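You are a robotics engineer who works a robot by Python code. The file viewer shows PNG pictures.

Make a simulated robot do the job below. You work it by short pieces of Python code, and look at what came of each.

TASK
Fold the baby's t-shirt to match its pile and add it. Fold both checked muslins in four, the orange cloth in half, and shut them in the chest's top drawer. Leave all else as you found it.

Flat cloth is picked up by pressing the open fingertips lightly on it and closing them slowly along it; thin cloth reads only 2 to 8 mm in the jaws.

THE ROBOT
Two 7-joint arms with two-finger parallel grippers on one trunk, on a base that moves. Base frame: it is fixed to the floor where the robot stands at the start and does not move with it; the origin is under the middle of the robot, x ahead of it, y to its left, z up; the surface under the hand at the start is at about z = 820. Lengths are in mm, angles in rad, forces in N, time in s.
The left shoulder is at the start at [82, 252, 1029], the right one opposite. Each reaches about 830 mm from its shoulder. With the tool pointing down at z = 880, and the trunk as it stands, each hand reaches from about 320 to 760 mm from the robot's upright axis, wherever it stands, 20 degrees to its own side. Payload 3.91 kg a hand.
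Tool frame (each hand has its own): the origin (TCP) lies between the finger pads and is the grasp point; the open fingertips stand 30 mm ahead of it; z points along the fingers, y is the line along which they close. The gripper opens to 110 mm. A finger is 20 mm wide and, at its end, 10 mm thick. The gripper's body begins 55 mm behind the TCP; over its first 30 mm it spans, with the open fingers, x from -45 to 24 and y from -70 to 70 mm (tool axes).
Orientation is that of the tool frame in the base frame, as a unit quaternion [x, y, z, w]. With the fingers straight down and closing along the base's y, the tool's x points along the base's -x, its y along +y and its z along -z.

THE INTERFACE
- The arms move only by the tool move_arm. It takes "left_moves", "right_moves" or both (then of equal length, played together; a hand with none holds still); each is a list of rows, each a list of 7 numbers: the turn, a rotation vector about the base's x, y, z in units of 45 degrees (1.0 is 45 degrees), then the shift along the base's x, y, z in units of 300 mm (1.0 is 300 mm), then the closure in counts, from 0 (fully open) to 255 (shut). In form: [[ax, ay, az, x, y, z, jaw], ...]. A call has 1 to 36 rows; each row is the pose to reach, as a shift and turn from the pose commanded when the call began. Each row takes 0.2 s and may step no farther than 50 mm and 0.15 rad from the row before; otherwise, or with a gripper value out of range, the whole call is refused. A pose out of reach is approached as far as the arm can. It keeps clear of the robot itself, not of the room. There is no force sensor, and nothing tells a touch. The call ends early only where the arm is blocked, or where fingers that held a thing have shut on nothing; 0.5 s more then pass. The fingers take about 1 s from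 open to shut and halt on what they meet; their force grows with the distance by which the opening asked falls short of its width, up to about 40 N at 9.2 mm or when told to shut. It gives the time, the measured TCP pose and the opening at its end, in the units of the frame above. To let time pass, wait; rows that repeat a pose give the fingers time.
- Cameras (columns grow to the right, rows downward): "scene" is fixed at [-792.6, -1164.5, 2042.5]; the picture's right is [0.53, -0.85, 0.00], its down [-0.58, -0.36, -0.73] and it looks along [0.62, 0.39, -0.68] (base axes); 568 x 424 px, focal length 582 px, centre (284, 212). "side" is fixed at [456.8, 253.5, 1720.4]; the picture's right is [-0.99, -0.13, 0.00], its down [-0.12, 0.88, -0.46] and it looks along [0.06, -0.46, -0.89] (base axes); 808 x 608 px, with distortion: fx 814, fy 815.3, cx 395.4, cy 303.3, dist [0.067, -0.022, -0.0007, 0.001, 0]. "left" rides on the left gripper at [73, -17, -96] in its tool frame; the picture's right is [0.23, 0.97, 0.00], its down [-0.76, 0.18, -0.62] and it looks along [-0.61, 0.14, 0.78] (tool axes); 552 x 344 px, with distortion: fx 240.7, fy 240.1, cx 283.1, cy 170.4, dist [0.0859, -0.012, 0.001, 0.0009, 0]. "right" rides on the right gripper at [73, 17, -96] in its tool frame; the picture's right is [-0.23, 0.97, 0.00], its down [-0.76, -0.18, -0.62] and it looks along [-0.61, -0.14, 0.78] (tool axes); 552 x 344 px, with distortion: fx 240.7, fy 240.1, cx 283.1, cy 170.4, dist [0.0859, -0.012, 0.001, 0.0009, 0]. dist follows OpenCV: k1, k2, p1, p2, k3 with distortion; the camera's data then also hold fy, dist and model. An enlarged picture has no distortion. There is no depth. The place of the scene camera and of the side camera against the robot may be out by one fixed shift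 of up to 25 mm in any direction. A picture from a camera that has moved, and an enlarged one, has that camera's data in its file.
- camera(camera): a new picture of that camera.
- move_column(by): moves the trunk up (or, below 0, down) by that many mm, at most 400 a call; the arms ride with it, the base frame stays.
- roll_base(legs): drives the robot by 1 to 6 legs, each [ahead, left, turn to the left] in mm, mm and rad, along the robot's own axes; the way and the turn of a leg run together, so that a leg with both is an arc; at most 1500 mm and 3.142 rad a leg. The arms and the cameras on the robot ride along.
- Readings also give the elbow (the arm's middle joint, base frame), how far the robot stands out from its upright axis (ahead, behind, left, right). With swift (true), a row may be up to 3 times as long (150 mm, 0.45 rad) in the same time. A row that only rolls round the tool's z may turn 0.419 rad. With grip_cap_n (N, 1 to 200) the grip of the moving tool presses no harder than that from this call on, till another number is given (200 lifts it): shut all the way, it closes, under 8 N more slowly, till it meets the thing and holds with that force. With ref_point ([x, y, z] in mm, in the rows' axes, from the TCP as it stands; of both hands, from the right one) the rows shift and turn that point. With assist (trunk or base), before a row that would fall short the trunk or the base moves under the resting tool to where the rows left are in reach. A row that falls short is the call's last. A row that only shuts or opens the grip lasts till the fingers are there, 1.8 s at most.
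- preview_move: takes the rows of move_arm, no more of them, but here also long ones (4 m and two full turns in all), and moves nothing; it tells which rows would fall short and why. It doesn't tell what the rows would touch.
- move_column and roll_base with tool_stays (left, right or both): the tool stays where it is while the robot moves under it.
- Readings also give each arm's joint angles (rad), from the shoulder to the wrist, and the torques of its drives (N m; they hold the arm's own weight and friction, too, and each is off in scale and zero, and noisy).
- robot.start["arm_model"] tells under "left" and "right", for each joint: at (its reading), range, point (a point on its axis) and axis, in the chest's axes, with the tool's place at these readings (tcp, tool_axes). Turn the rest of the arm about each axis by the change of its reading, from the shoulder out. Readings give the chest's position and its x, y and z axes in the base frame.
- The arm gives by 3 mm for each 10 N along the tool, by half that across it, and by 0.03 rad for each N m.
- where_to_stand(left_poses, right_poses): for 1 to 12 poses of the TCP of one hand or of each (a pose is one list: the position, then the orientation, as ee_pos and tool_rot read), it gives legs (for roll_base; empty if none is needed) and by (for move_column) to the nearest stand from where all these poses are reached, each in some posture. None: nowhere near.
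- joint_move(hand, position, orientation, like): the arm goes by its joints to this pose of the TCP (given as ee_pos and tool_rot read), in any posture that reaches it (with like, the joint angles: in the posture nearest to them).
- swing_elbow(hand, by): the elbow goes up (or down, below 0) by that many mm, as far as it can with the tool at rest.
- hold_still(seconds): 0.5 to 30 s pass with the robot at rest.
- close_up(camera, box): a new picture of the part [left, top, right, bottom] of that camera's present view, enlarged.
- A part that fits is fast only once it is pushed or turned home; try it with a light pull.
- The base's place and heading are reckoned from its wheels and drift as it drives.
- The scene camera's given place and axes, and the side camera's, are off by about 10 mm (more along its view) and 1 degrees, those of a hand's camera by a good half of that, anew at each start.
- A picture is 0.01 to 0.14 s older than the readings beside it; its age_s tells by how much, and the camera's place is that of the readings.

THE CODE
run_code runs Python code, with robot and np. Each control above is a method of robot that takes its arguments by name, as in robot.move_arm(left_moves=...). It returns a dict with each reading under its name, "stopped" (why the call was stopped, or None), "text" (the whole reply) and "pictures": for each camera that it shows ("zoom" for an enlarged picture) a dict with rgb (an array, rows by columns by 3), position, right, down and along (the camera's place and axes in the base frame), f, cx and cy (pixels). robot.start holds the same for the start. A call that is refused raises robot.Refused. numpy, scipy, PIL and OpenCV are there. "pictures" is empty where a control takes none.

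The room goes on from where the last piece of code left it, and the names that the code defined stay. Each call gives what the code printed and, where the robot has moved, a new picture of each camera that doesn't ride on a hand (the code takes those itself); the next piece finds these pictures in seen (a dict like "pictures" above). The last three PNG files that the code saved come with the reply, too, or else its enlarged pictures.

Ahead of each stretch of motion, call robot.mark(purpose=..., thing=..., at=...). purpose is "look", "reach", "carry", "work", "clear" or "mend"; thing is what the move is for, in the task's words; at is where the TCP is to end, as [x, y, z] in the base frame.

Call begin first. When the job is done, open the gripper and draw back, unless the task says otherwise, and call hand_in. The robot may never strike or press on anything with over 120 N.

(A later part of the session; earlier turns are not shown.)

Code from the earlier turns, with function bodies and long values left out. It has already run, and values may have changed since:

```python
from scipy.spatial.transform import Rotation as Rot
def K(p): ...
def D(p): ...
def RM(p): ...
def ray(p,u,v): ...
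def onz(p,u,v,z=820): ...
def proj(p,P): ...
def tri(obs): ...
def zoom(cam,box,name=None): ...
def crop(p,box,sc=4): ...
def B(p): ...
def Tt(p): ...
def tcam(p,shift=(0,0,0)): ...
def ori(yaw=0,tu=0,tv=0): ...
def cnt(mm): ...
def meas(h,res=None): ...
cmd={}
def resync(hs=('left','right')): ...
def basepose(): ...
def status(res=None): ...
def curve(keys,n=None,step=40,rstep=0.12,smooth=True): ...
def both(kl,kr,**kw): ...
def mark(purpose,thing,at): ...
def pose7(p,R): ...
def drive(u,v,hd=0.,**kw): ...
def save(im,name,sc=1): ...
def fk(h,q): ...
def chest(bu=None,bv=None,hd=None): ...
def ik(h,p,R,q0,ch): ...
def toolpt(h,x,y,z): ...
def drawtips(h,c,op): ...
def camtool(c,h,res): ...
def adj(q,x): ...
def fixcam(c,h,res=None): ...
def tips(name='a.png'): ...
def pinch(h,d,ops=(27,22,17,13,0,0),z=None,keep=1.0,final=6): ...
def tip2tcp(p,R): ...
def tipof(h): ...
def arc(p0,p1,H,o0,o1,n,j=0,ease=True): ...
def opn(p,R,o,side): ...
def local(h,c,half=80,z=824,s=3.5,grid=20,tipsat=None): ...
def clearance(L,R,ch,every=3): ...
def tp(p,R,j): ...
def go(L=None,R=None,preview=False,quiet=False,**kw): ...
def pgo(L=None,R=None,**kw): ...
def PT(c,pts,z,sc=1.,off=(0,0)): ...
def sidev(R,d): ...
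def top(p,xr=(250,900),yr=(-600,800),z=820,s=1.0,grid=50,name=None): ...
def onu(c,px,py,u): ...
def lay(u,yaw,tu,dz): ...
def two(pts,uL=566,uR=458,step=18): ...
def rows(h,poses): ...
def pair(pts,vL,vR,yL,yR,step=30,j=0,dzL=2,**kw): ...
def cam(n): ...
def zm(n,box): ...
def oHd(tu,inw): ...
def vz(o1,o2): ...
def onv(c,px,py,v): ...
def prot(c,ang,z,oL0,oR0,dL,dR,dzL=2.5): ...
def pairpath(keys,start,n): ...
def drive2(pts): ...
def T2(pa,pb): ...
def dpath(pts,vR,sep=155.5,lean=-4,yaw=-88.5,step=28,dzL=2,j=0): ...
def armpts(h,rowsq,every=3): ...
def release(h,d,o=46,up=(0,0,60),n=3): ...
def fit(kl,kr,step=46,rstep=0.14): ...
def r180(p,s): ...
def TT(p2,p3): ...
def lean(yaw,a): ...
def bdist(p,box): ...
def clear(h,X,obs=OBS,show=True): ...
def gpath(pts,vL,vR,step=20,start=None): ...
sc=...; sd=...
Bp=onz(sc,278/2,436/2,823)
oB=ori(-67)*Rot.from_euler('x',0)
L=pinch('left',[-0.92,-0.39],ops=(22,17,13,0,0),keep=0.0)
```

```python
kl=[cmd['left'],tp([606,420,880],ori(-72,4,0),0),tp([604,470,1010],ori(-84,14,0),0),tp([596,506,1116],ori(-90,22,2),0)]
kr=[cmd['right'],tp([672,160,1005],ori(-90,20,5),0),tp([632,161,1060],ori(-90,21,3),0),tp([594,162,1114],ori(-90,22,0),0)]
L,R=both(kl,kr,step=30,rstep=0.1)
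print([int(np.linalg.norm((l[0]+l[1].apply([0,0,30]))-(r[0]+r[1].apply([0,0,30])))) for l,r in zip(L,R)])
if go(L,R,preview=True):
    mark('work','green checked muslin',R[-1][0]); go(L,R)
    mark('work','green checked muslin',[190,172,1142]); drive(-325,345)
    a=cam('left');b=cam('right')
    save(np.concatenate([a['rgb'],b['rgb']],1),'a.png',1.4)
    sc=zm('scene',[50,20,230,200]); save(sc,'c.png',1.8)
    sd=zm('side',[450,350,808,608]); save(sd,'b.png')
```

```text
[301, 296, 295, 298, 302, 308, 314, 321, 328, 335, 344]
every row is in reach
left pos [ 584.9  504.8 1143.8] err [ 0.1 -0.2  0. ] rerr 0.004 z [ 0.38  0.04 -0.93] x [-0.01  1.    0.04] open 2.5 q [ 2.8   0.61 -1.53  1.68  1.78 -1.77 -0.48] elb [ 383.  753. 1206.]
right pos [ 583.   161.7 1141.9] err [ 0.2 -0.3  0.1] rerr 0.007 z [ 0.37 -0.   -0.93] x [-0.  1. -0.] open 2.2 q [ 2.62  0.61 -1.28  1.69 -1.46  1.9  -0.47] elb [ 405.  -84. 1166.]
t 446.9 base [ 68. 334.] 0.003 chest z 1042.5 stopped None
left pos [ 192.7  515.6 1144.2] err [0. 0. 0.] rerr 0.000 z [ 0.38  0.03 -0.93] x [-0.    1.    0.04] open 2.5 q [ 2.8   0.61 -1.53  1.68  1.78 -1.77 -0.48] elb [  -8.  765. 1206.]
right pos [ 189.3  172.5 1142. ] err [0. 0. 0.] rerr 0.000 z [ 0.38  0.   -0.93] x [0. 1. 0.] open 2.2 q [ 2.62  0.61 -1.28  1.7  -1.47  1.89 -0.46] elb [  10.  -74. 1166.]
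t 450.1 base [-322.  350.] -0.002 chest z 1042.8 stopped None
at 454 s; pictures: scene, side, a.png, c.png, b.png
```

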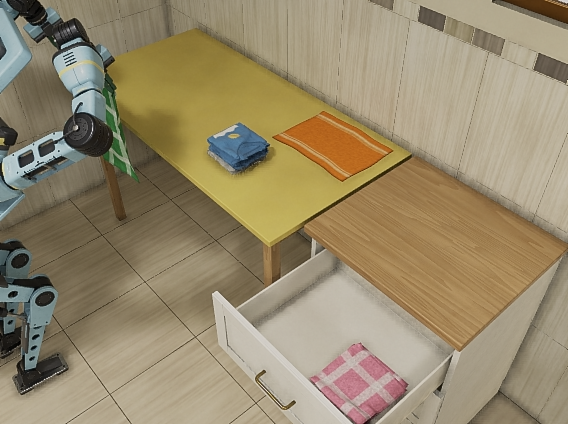

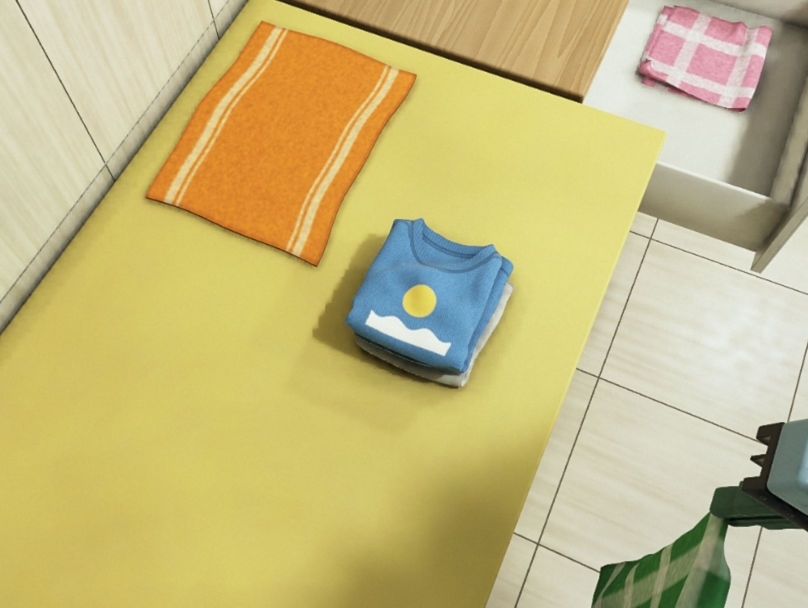

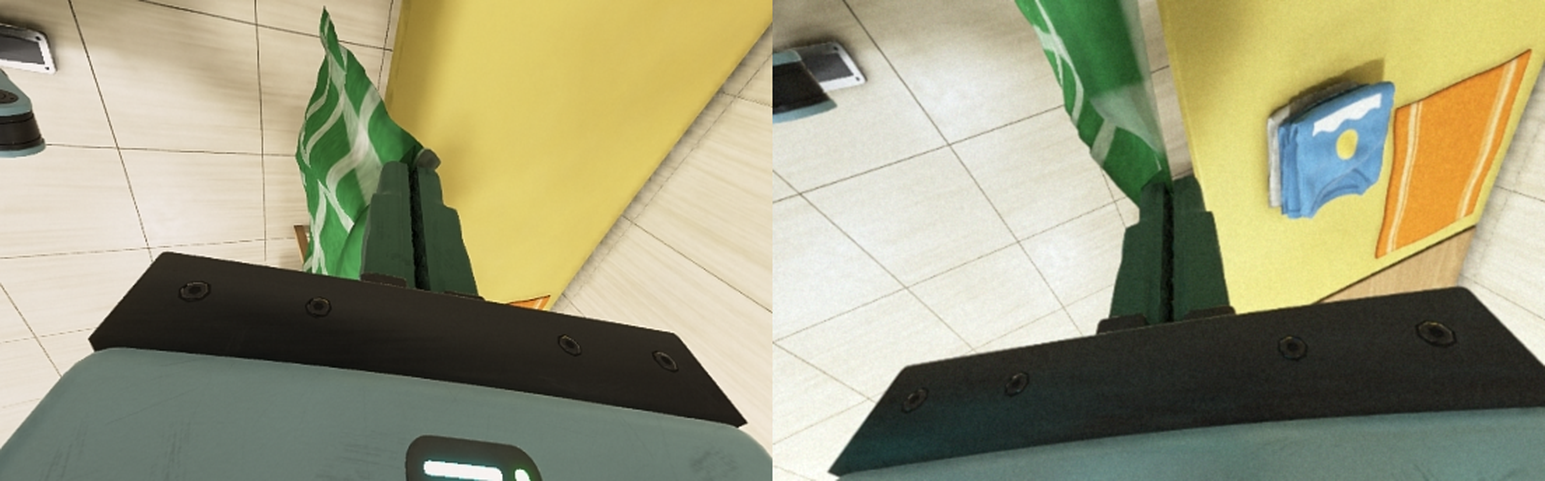

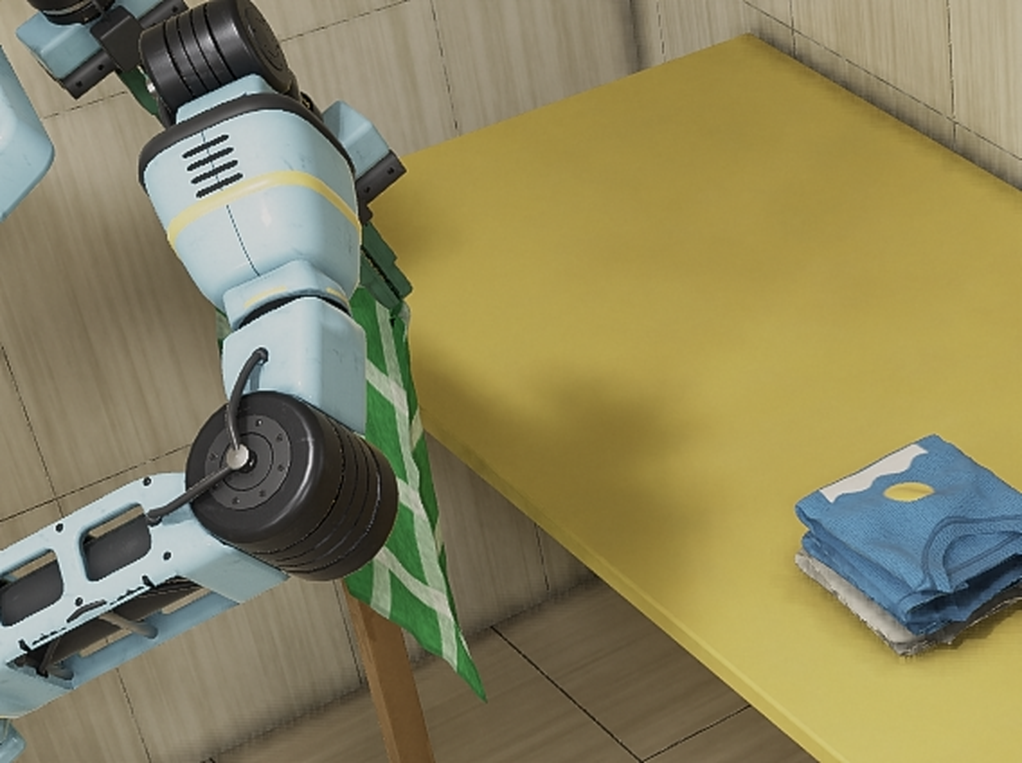

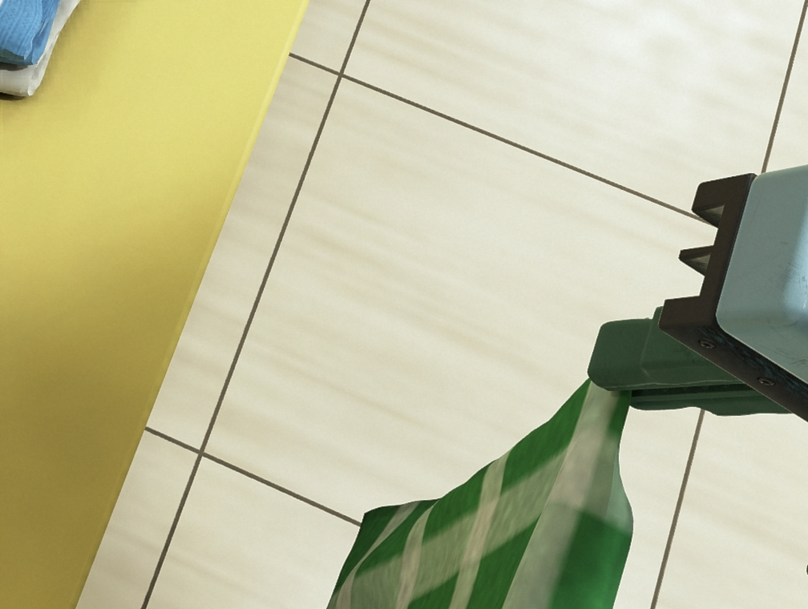

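```python
mark('work','green checked muslin',[600,172,1142]); drive(88,348)
a=cam('left');b=cam('right')
save(np.concatenate([a['rgb'],b['rgb']],1),'a.png',1.4)
i1=top(a,xr=(420,700),yr=(300,610),z=822,s=2.4,grid=20); i2=top(b,xr=(420,700),yr=(70,380),z=822,s=2.4,grid=20)
save(np.concatenate([i1,i2],1),'b.png')
sd=zm('side',[50,230,450,608]); save(sd,'c.png',1.2)
print(tipof('left'),tipof('right'))
```

```text
left pos [ 602.7  509.1 1143.8] err [0. 0. 0.] rerr 0.000 z [ 0.38  0.03 -0.93] x [-0.    1.    0.04] open 2.5 q [ 2.8   0.61 -1.53  1.68  1.78 -1.77 -0.48] elb [ 401.  758. 1206.]
right pos [ 599.   166.  1141.8] err [0. 0. 0.] rerr 0.000 z [ 0.38  0.   -0.93] x [0. 1. 0.] open 2.2 q [ 2.62  0.61 -1.28  1.7  -1.47  1.89 -0.46] elb [ 419.  -80. 1166.]
t 457.7 base [ 86. 341.] -0.005 chest z 1042.5 stopped None
[ 613.98210603  510.08895293 1116.02572273] [ 610.28376644  165.97822907 1113.99936182]
at 459 s; pictures: scene, side, a.png, b.png, c.png
```

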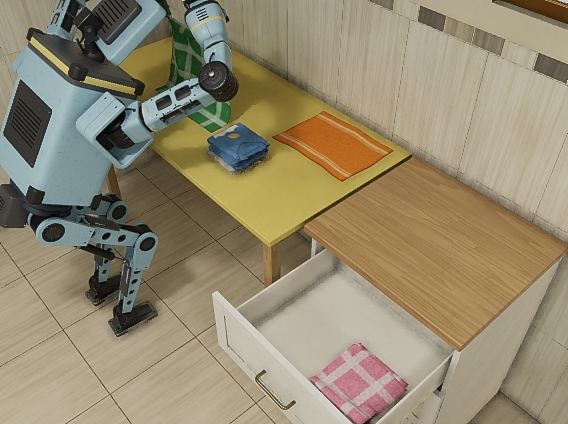

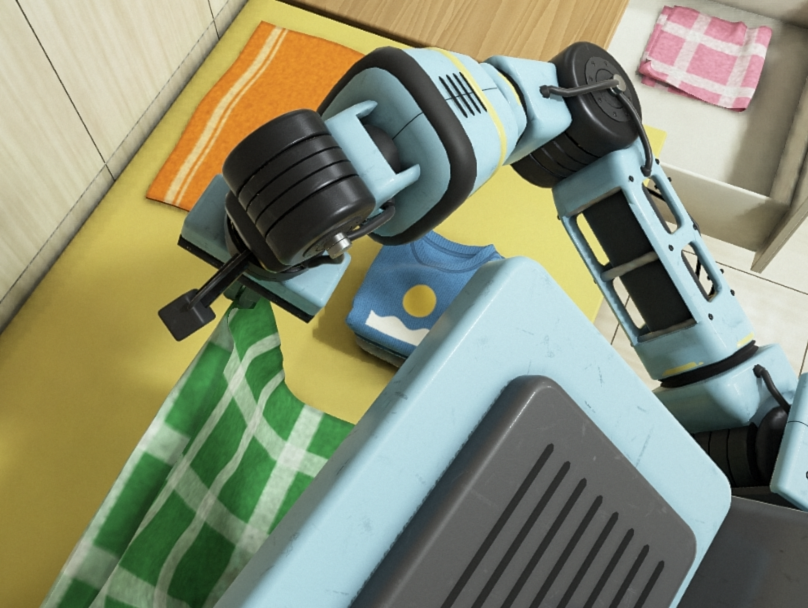

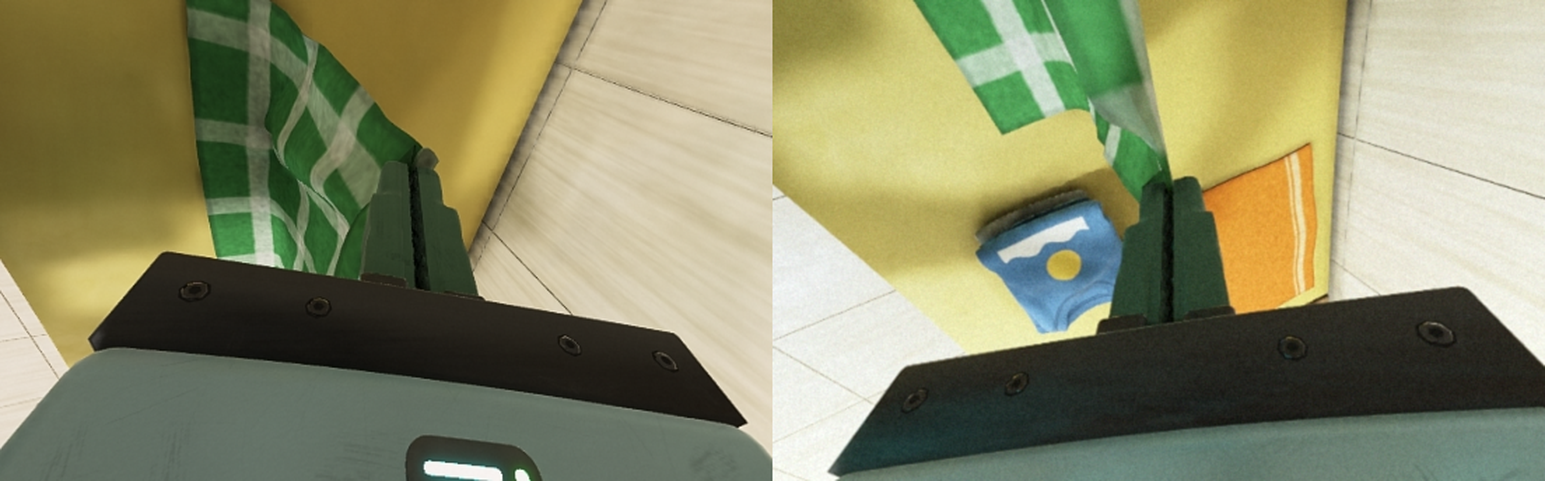

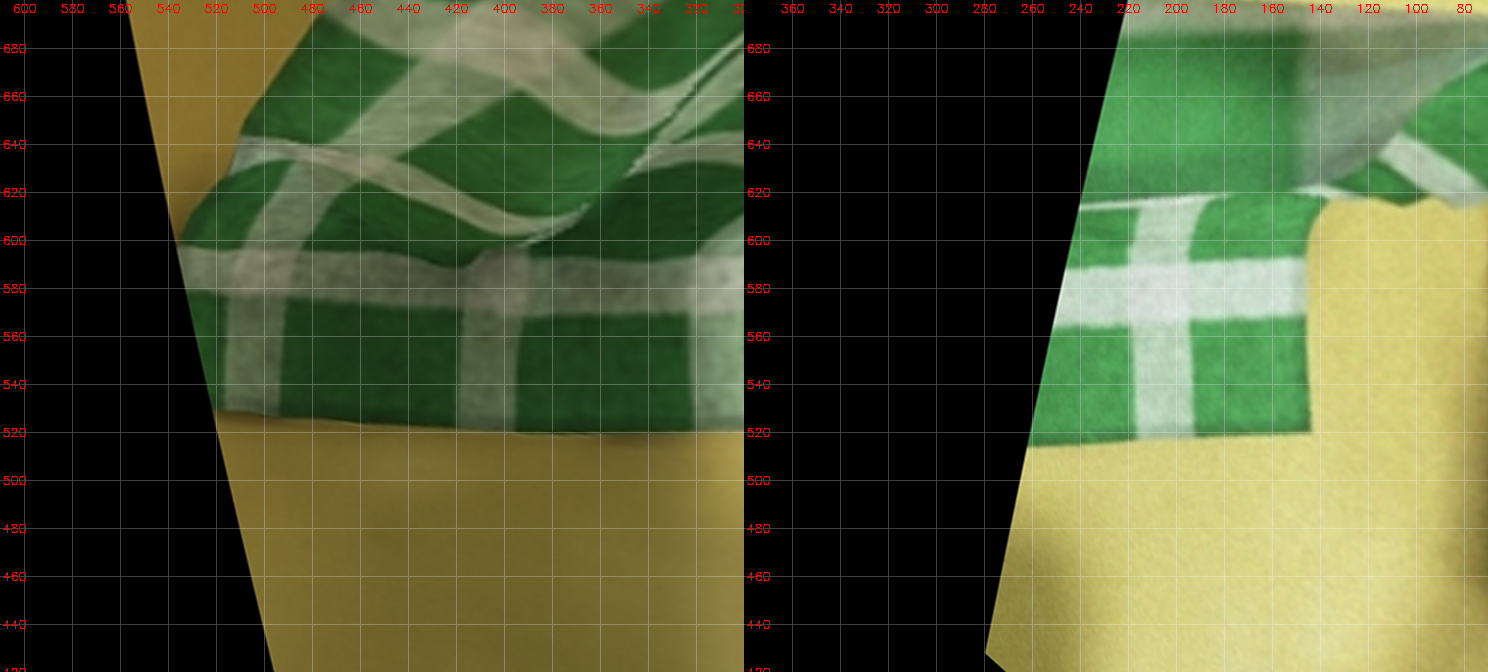

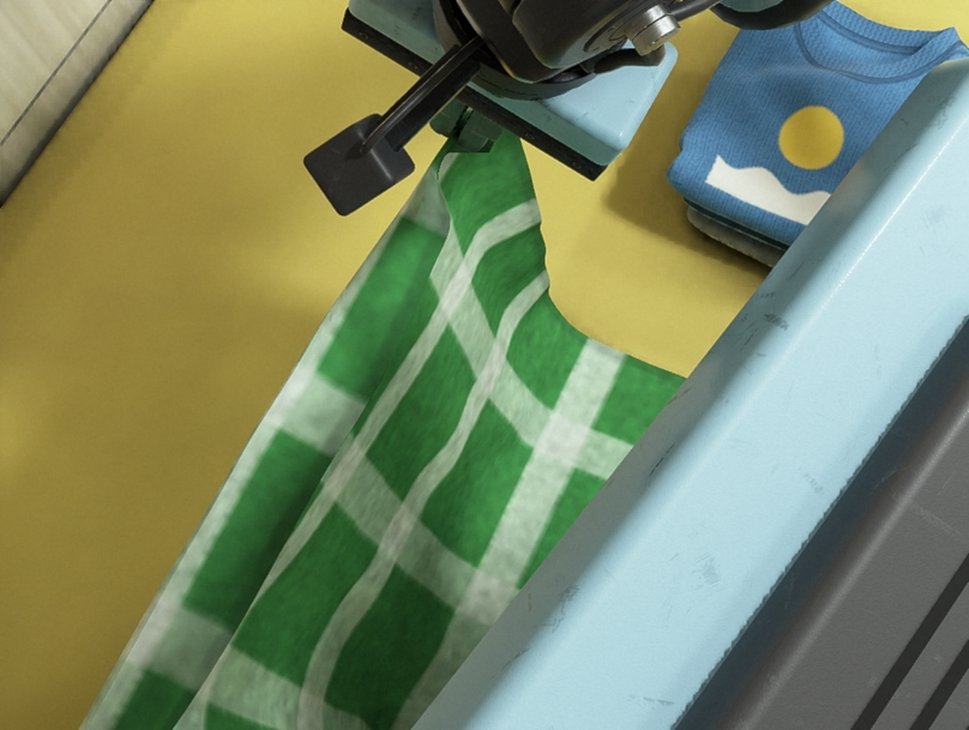

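```python
P=[(676,1055,24),(736,995,26),(765,960,26),(738,946,24),(675,932,20),(620,900,16),(580,860,13),(560,836,12)]
vL=[515,519,521,521,521,521,521,521]; vR=[162,159,158,158,158,158,158,158]; dl=[4,6,8,10,14,19,23,25]
kl=[cmd['left']]+[tp([u+dl[i],vL[i],z+2-dl[i]*0.3*(i<6)],ori(-90,tu,0),0) for i,(u,z,tu) in enumerate(P)]
kr=[cmd['right']]+[tp([u,vR[i],z],ori(-90,tu,-3),0) for i,(u,z,tu) in enumerate(P)]
L,R=both(kl,kr,step=24)
def lookfold():
    a=cam('left');b=cam('right')
    save(np.concatenate([a['rgb'],b['rgb']],1),'a.png',1.4)
    i1=top(a,xr=(470,770),yr=(360,580),z=824,s=2.6,grid=20); i2=top(b,xr=(470,770),yr=(90,310),z=824,s=2.6,grid=20)
    save(np.concatenate([i1,i2],1),'b.png')
    save(zm('scene',[140,55,270,150]),'c.png',1.8); return a,b
if go(L,R,preview=True):
    mark('work','green checked muslin',R[-1][0]); go(L,R); a,b=lookfold()
```

```text
every row is in reach
left pos [578.9 519.3 866.9] err [ 0.2 -1.7 -0.4] rerr 0.006 z [ 0.21 -0.   -0.98] x [ 0.  1. -0.] open 2.5 q [ 2.37  0.78 -1.75  2.07  1.48 -1.41 -0.26] elb [ 423.  805. 1080.]
right pos [554.5 161.6 865. ] err [ 0.8  2.1 -0.3] rerr 0.006 z [ 0.21 -0.05 -0.98] x [ 0.01  1.   -0.05] open 2.5 q [ 2.18  0.78 -1.53  2.15 -1.75  1.61 -0.22] elb [ 422. -124. 1038.]
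t 463.4 base [ 86. 342.] -0.005 chest z 1043.3 stopped None
at 463 s; pictures: scene, side, a.png, b.png, c.png
```

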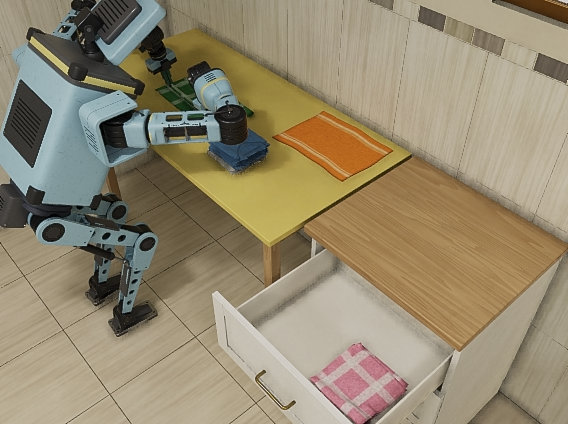

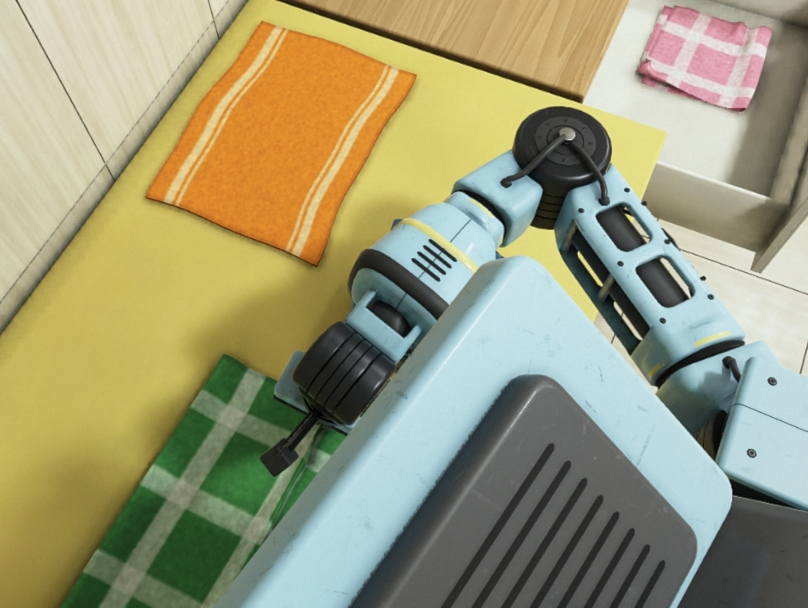

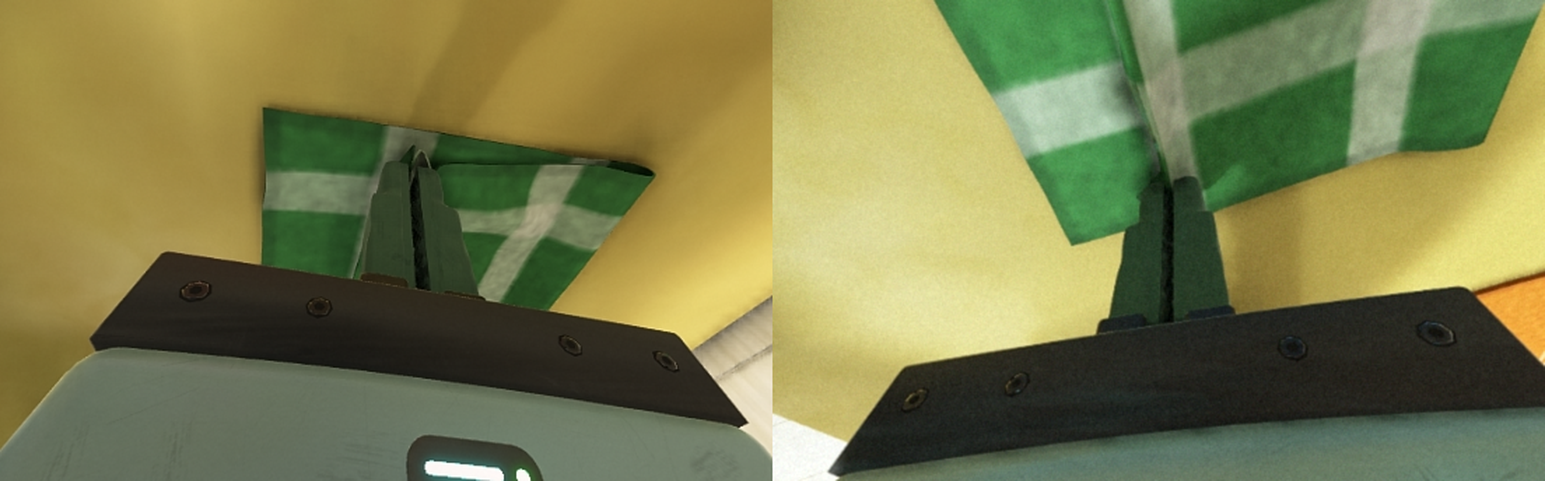

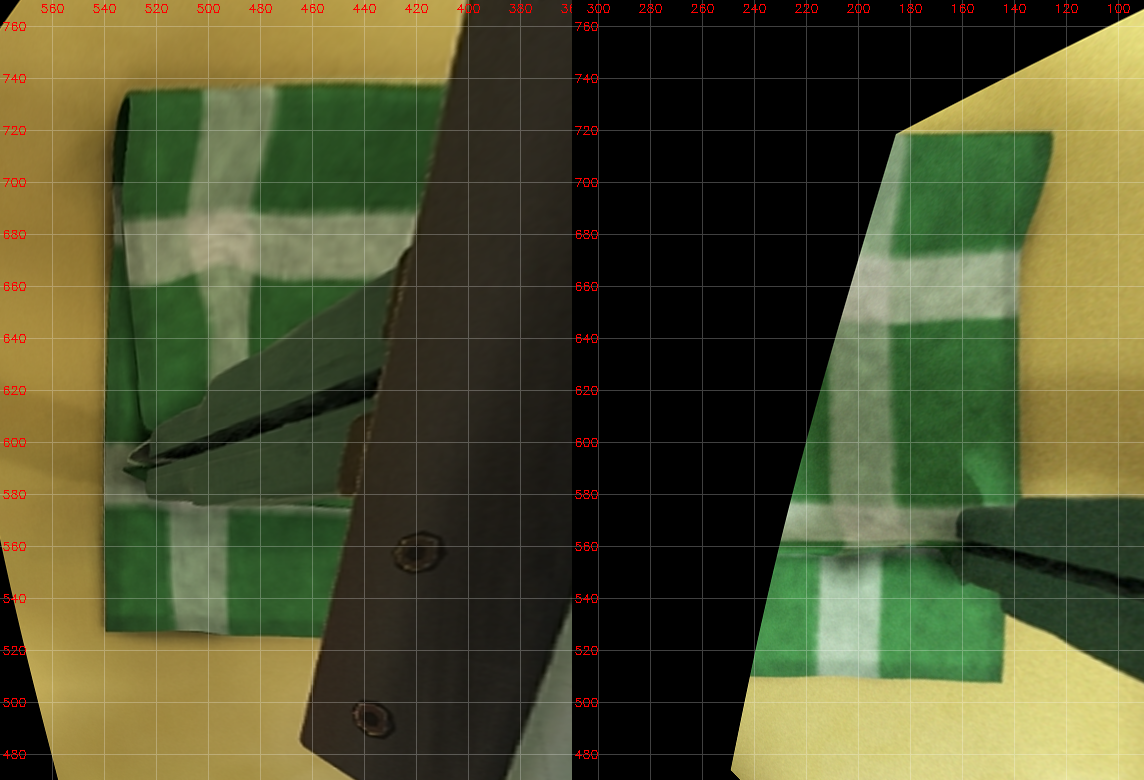

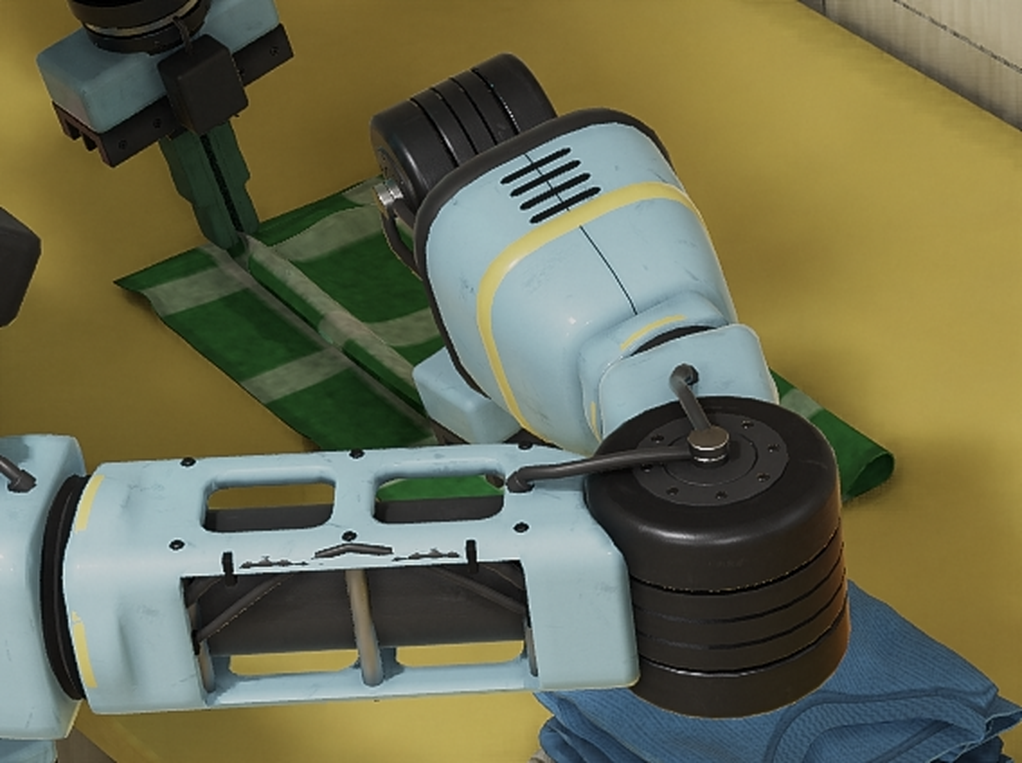

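```python
L,R=both([cmd['left'],tp([575,522,835],ori(-90,8,0),0)],[cmd['right'],tp([542,163,833],ori(-90,8,-3),0)],step=9)
sv=dict(cmd); cmd['left']=L[-1]; cmd['right']=R[-1]
L2=release('left',[1,0,0],o=40,up=(-6,0,66)); R2=release('right',[1,0,0],o=34,up=(-6,0,66))
for X in(L2,R2):
    for i in range(4): X[i]=(X[i][0]+[0,0,[0.5,1.5,2,2][i]],X[i][1],X[i][2])
cmd.update(sv)
if go(L+L2,R+R2,preview=True):
    mark('work','green checked muslin',R[-1][0]); go(L,R,quiet=True)
    mark('clear','green checked muslin',R2[-1][0]); go(L2,R2); a,b=lookfold()
```

```text
every row is in reach
left pos [546.1 522.  928.6] err [-0.9  0.   0.4] rerr 0.002 z [ 0.14  0.   -0.99] x [-0.  1.  0.] open 39.8 q [ 2.49  0.8  -1.67  2.11  1.7  -1.54 -0.26] elb [ 411.  810. 1109.]
right pos [515.6 164.5 926.7] err [-1.3 -0.   0.1] rerr 0.006 z [ 0.14 -0.05 -0.99] x [-0.    1.   -0.05] open 34.5 q [ 2.29  0.77 -1.43  2.2  -1.51  1.73 -0.16] elb [ 420. -123. 1068.]
t 466.1 base [ 86. 342.] -0.005 chest z 1042.3 stopped None
at 466 s; pictures: scene, side, a.png, b.png, c.png
```

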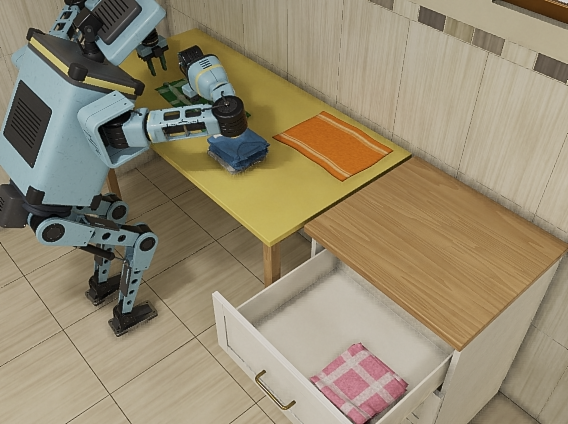

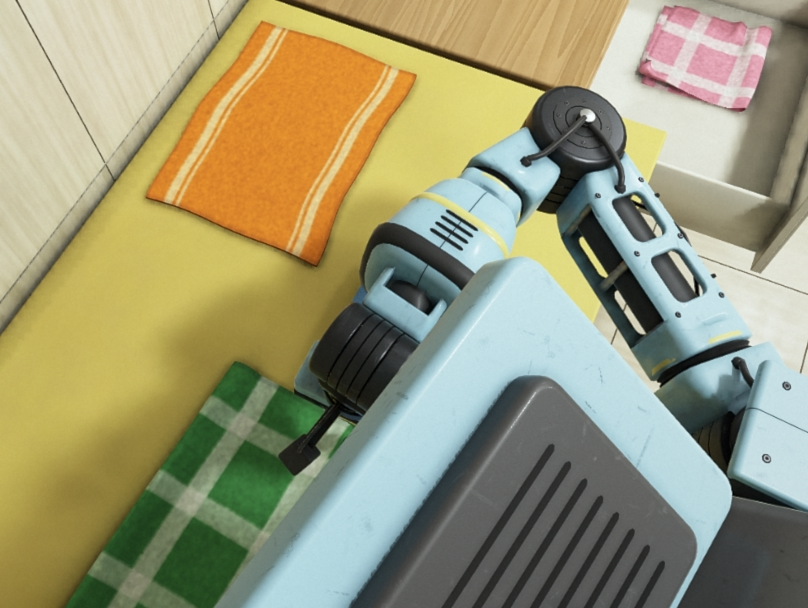

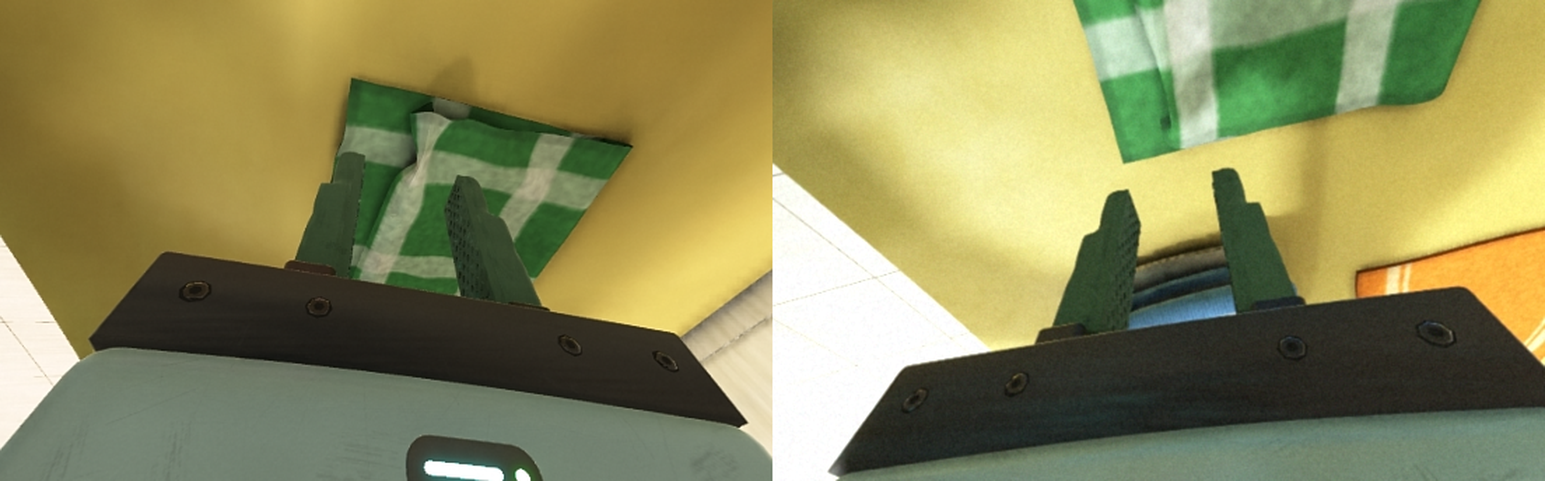

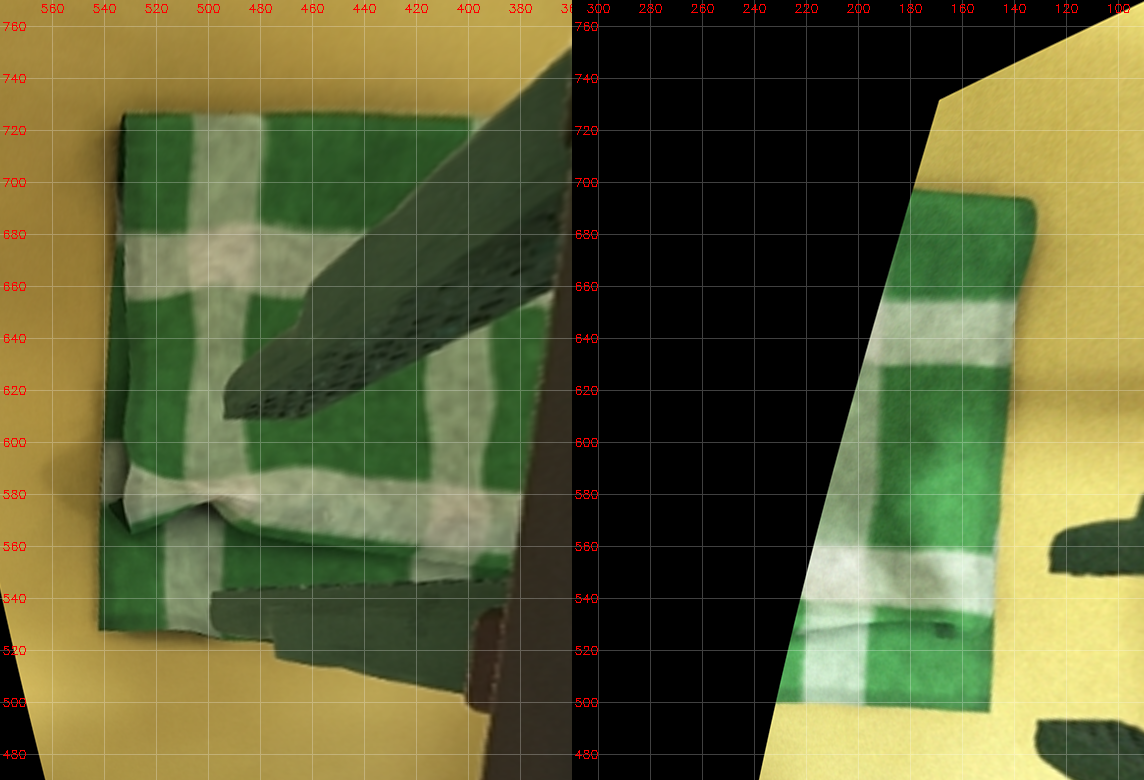

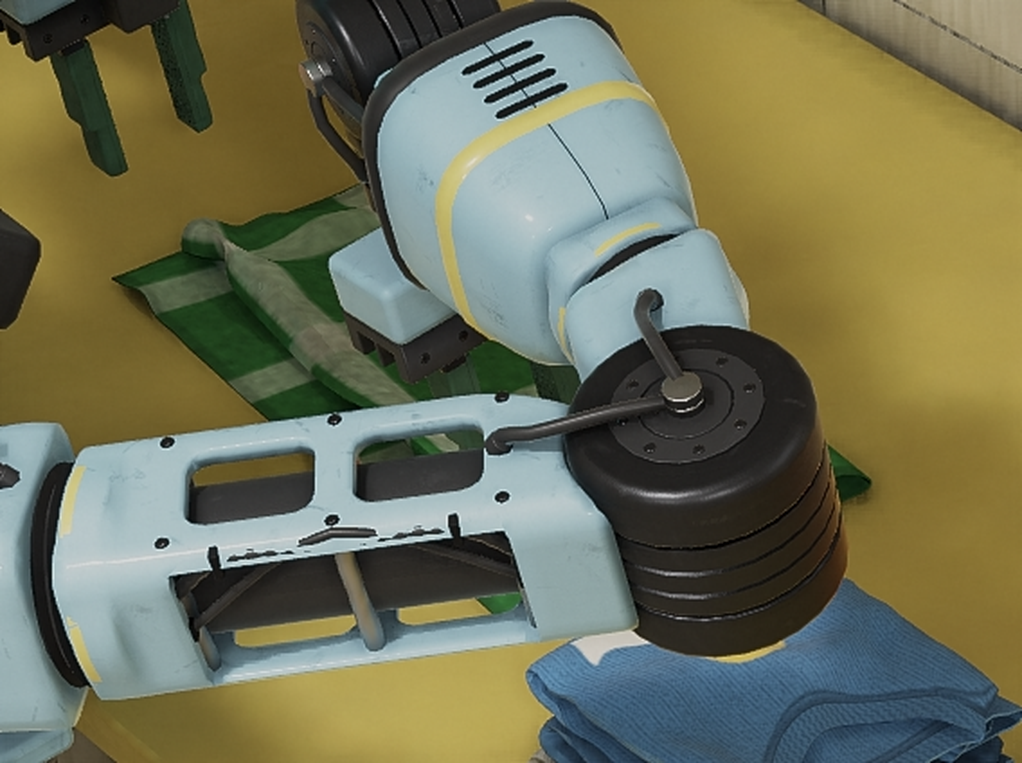

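```python
save(zm('left',[220,40,400,210]),'a.png',2); save(zm('right',[190,0,370,130]),'b.png',2); save(zm('scene',[150,72,215,120]),'c.png',2)
```

```text
at 466 s; pictures: a.png, b.png, c.png
```

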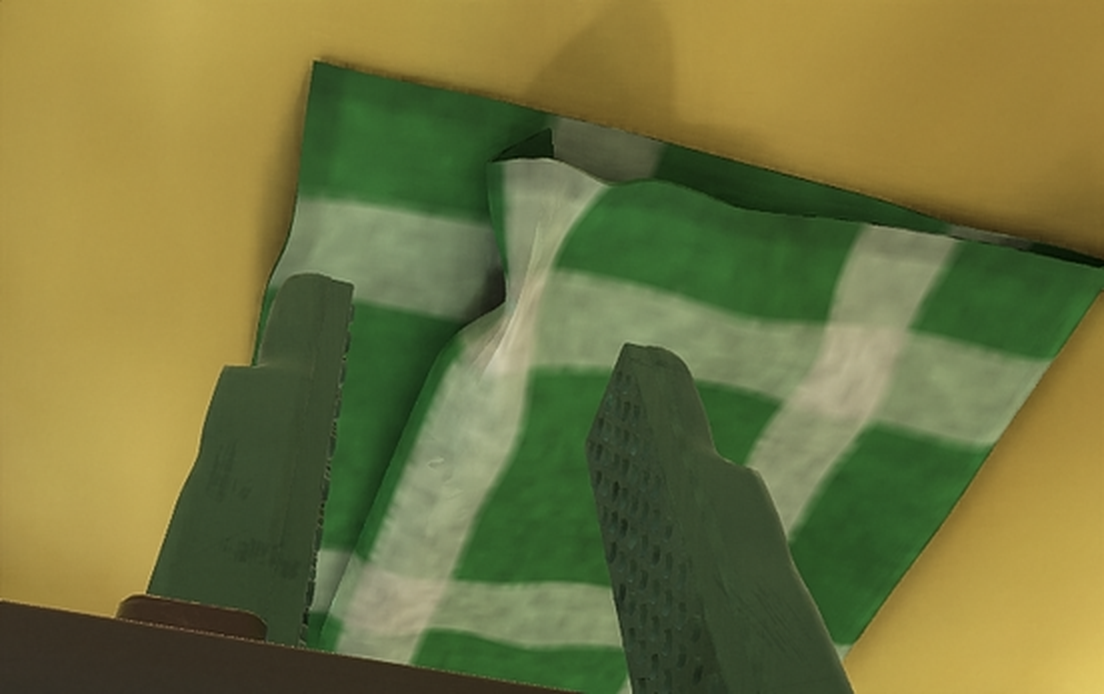

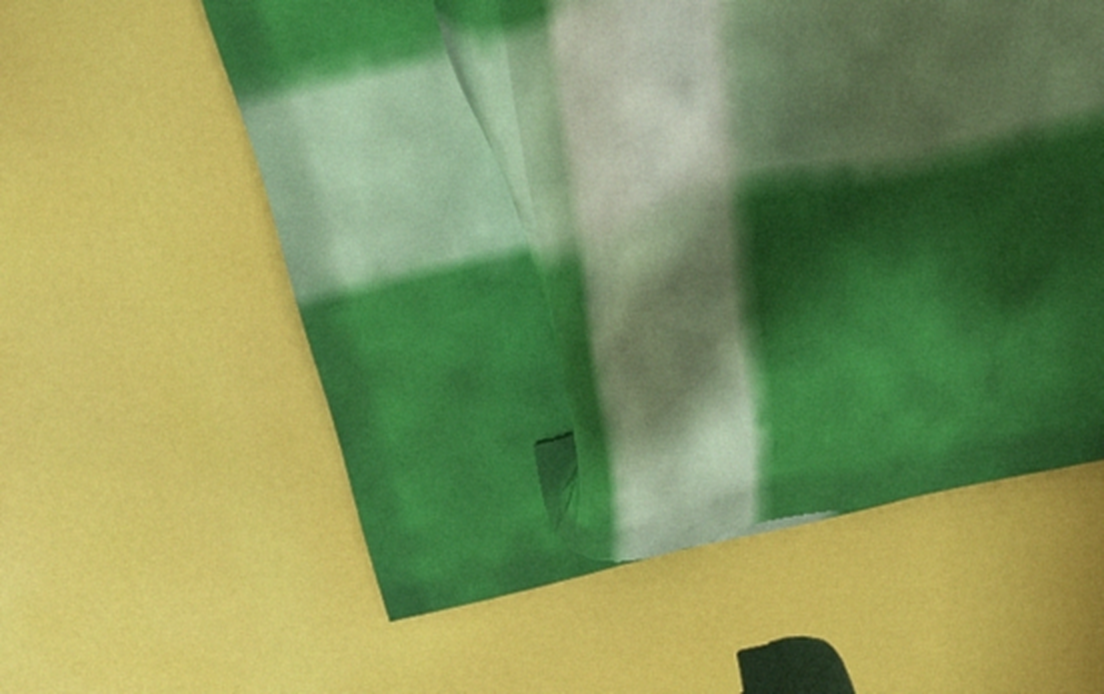

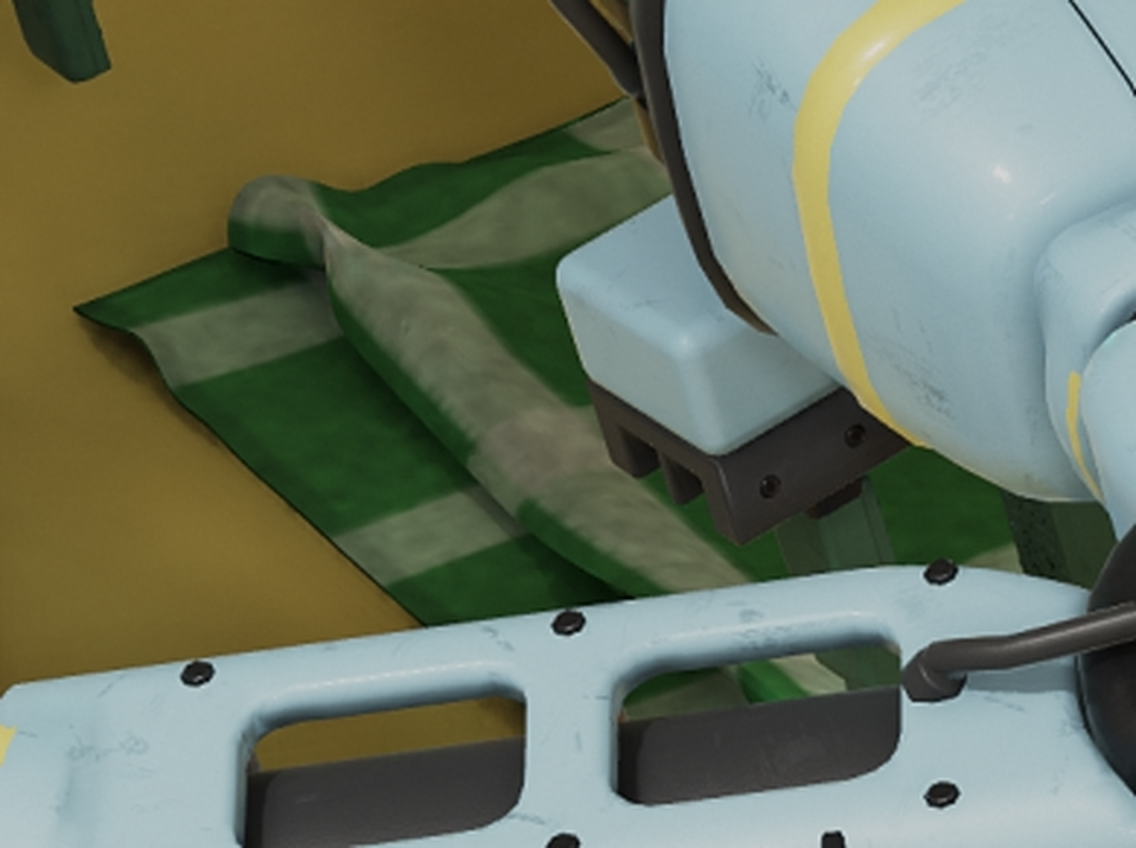

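```python
import inspect
status()
```

```text
left pos [546.1 522.  928.6] err [-0.9  0.   0.4] rerr 0.002 z [ 0.14  0.   -0.99] x [-0.  1.  0.] open 39.8 q [ 2.49  0.8  -1.67  2.11  1.7  -1.54 -0.26] elb [ 411.  810. 1109.]
right pos [515.6 164.5 926.7] err [-1.3 -0.   0.1] rerr 0.006 z [ 0.14 -0.05 -0.99] x [-0.    1.   -0.05] open 34.5 q [ 2.29  0.77 -1.43  2.2  -1.51  1.73 -0.16] elb [ 420. -123. 1068.]
t 466.1 base [ 86. 342.] -0.005 chest z 1042.3 stopped None
at 466 s; pictures: none, as the robot has not moved
```

```python
a,b=lookfold()
s=cam('side'); save(s,'d.png',1.3); sc=cam('scene'); save(sc,'e.png',2)
```

```text
at 466 s; pictures: c.png, d.png, e.png
```

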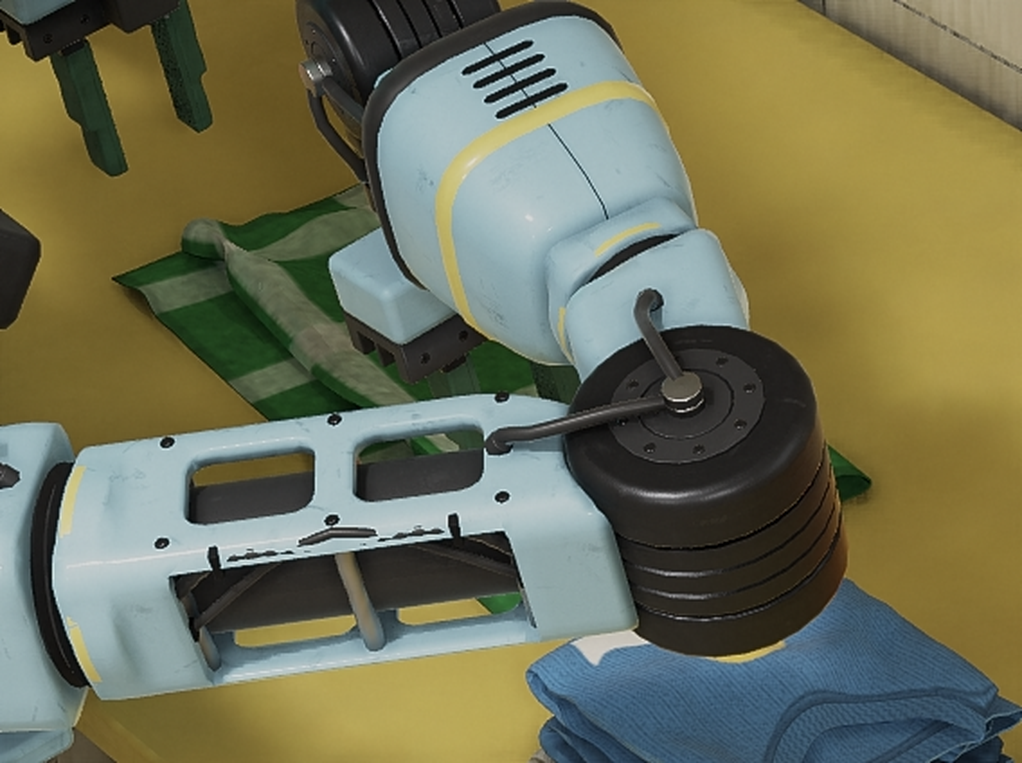

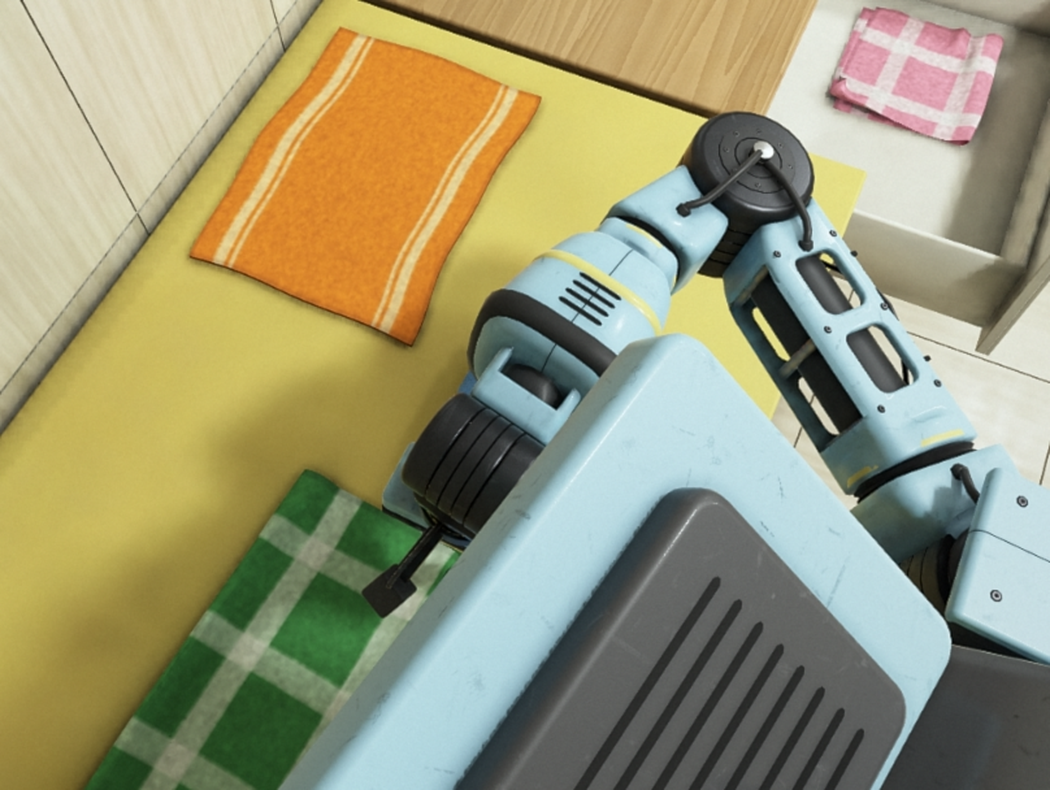

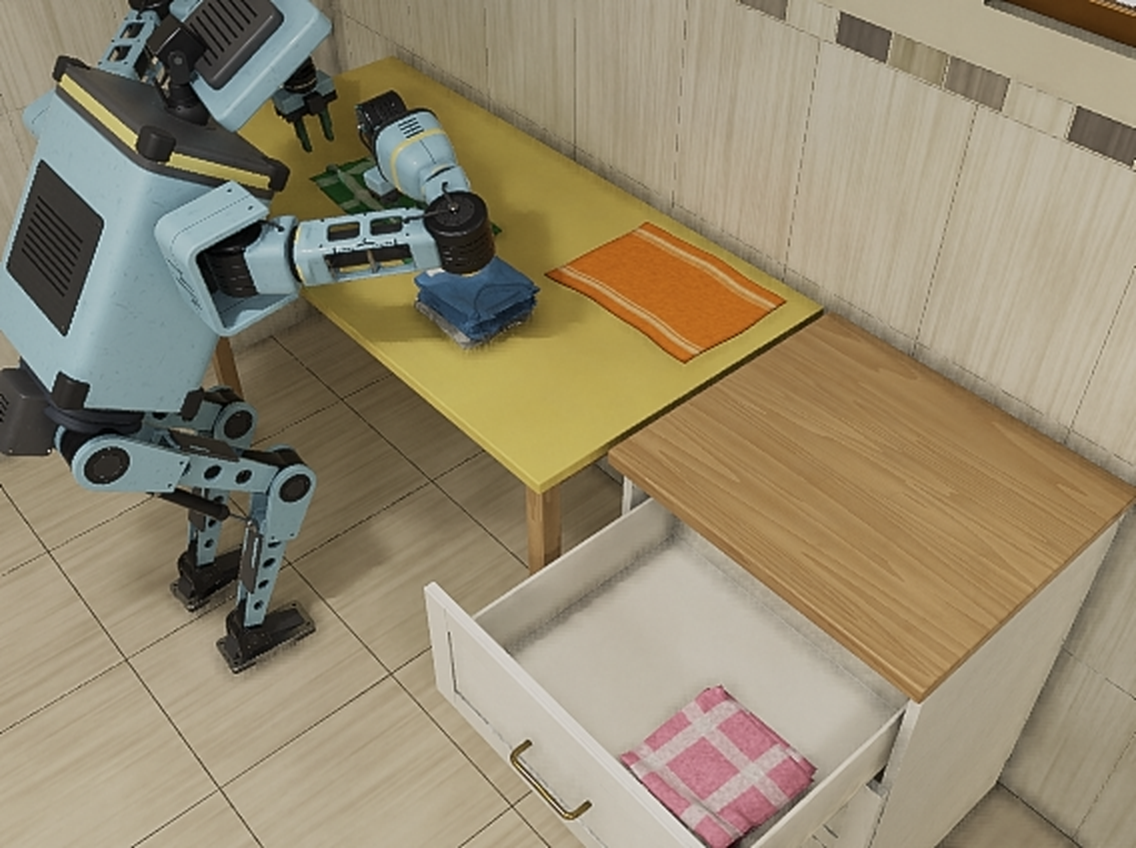

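```python
a=cam('left');b=cam('right')
save(a,'a.png',2.2); save(b,'b.png',2.2)
i1=top(a,xr=(470,770),yr=(340,580),z=824,s=2.6,grid=20); i2=top(b,xr=(470,770),yr=(90,330),z=824,s=2.6,grid=20)
save(np.concatenate([i1,i2],1),'c.png')
```

```text
at 466 s; pictures: a.png, b.png, c.png
```

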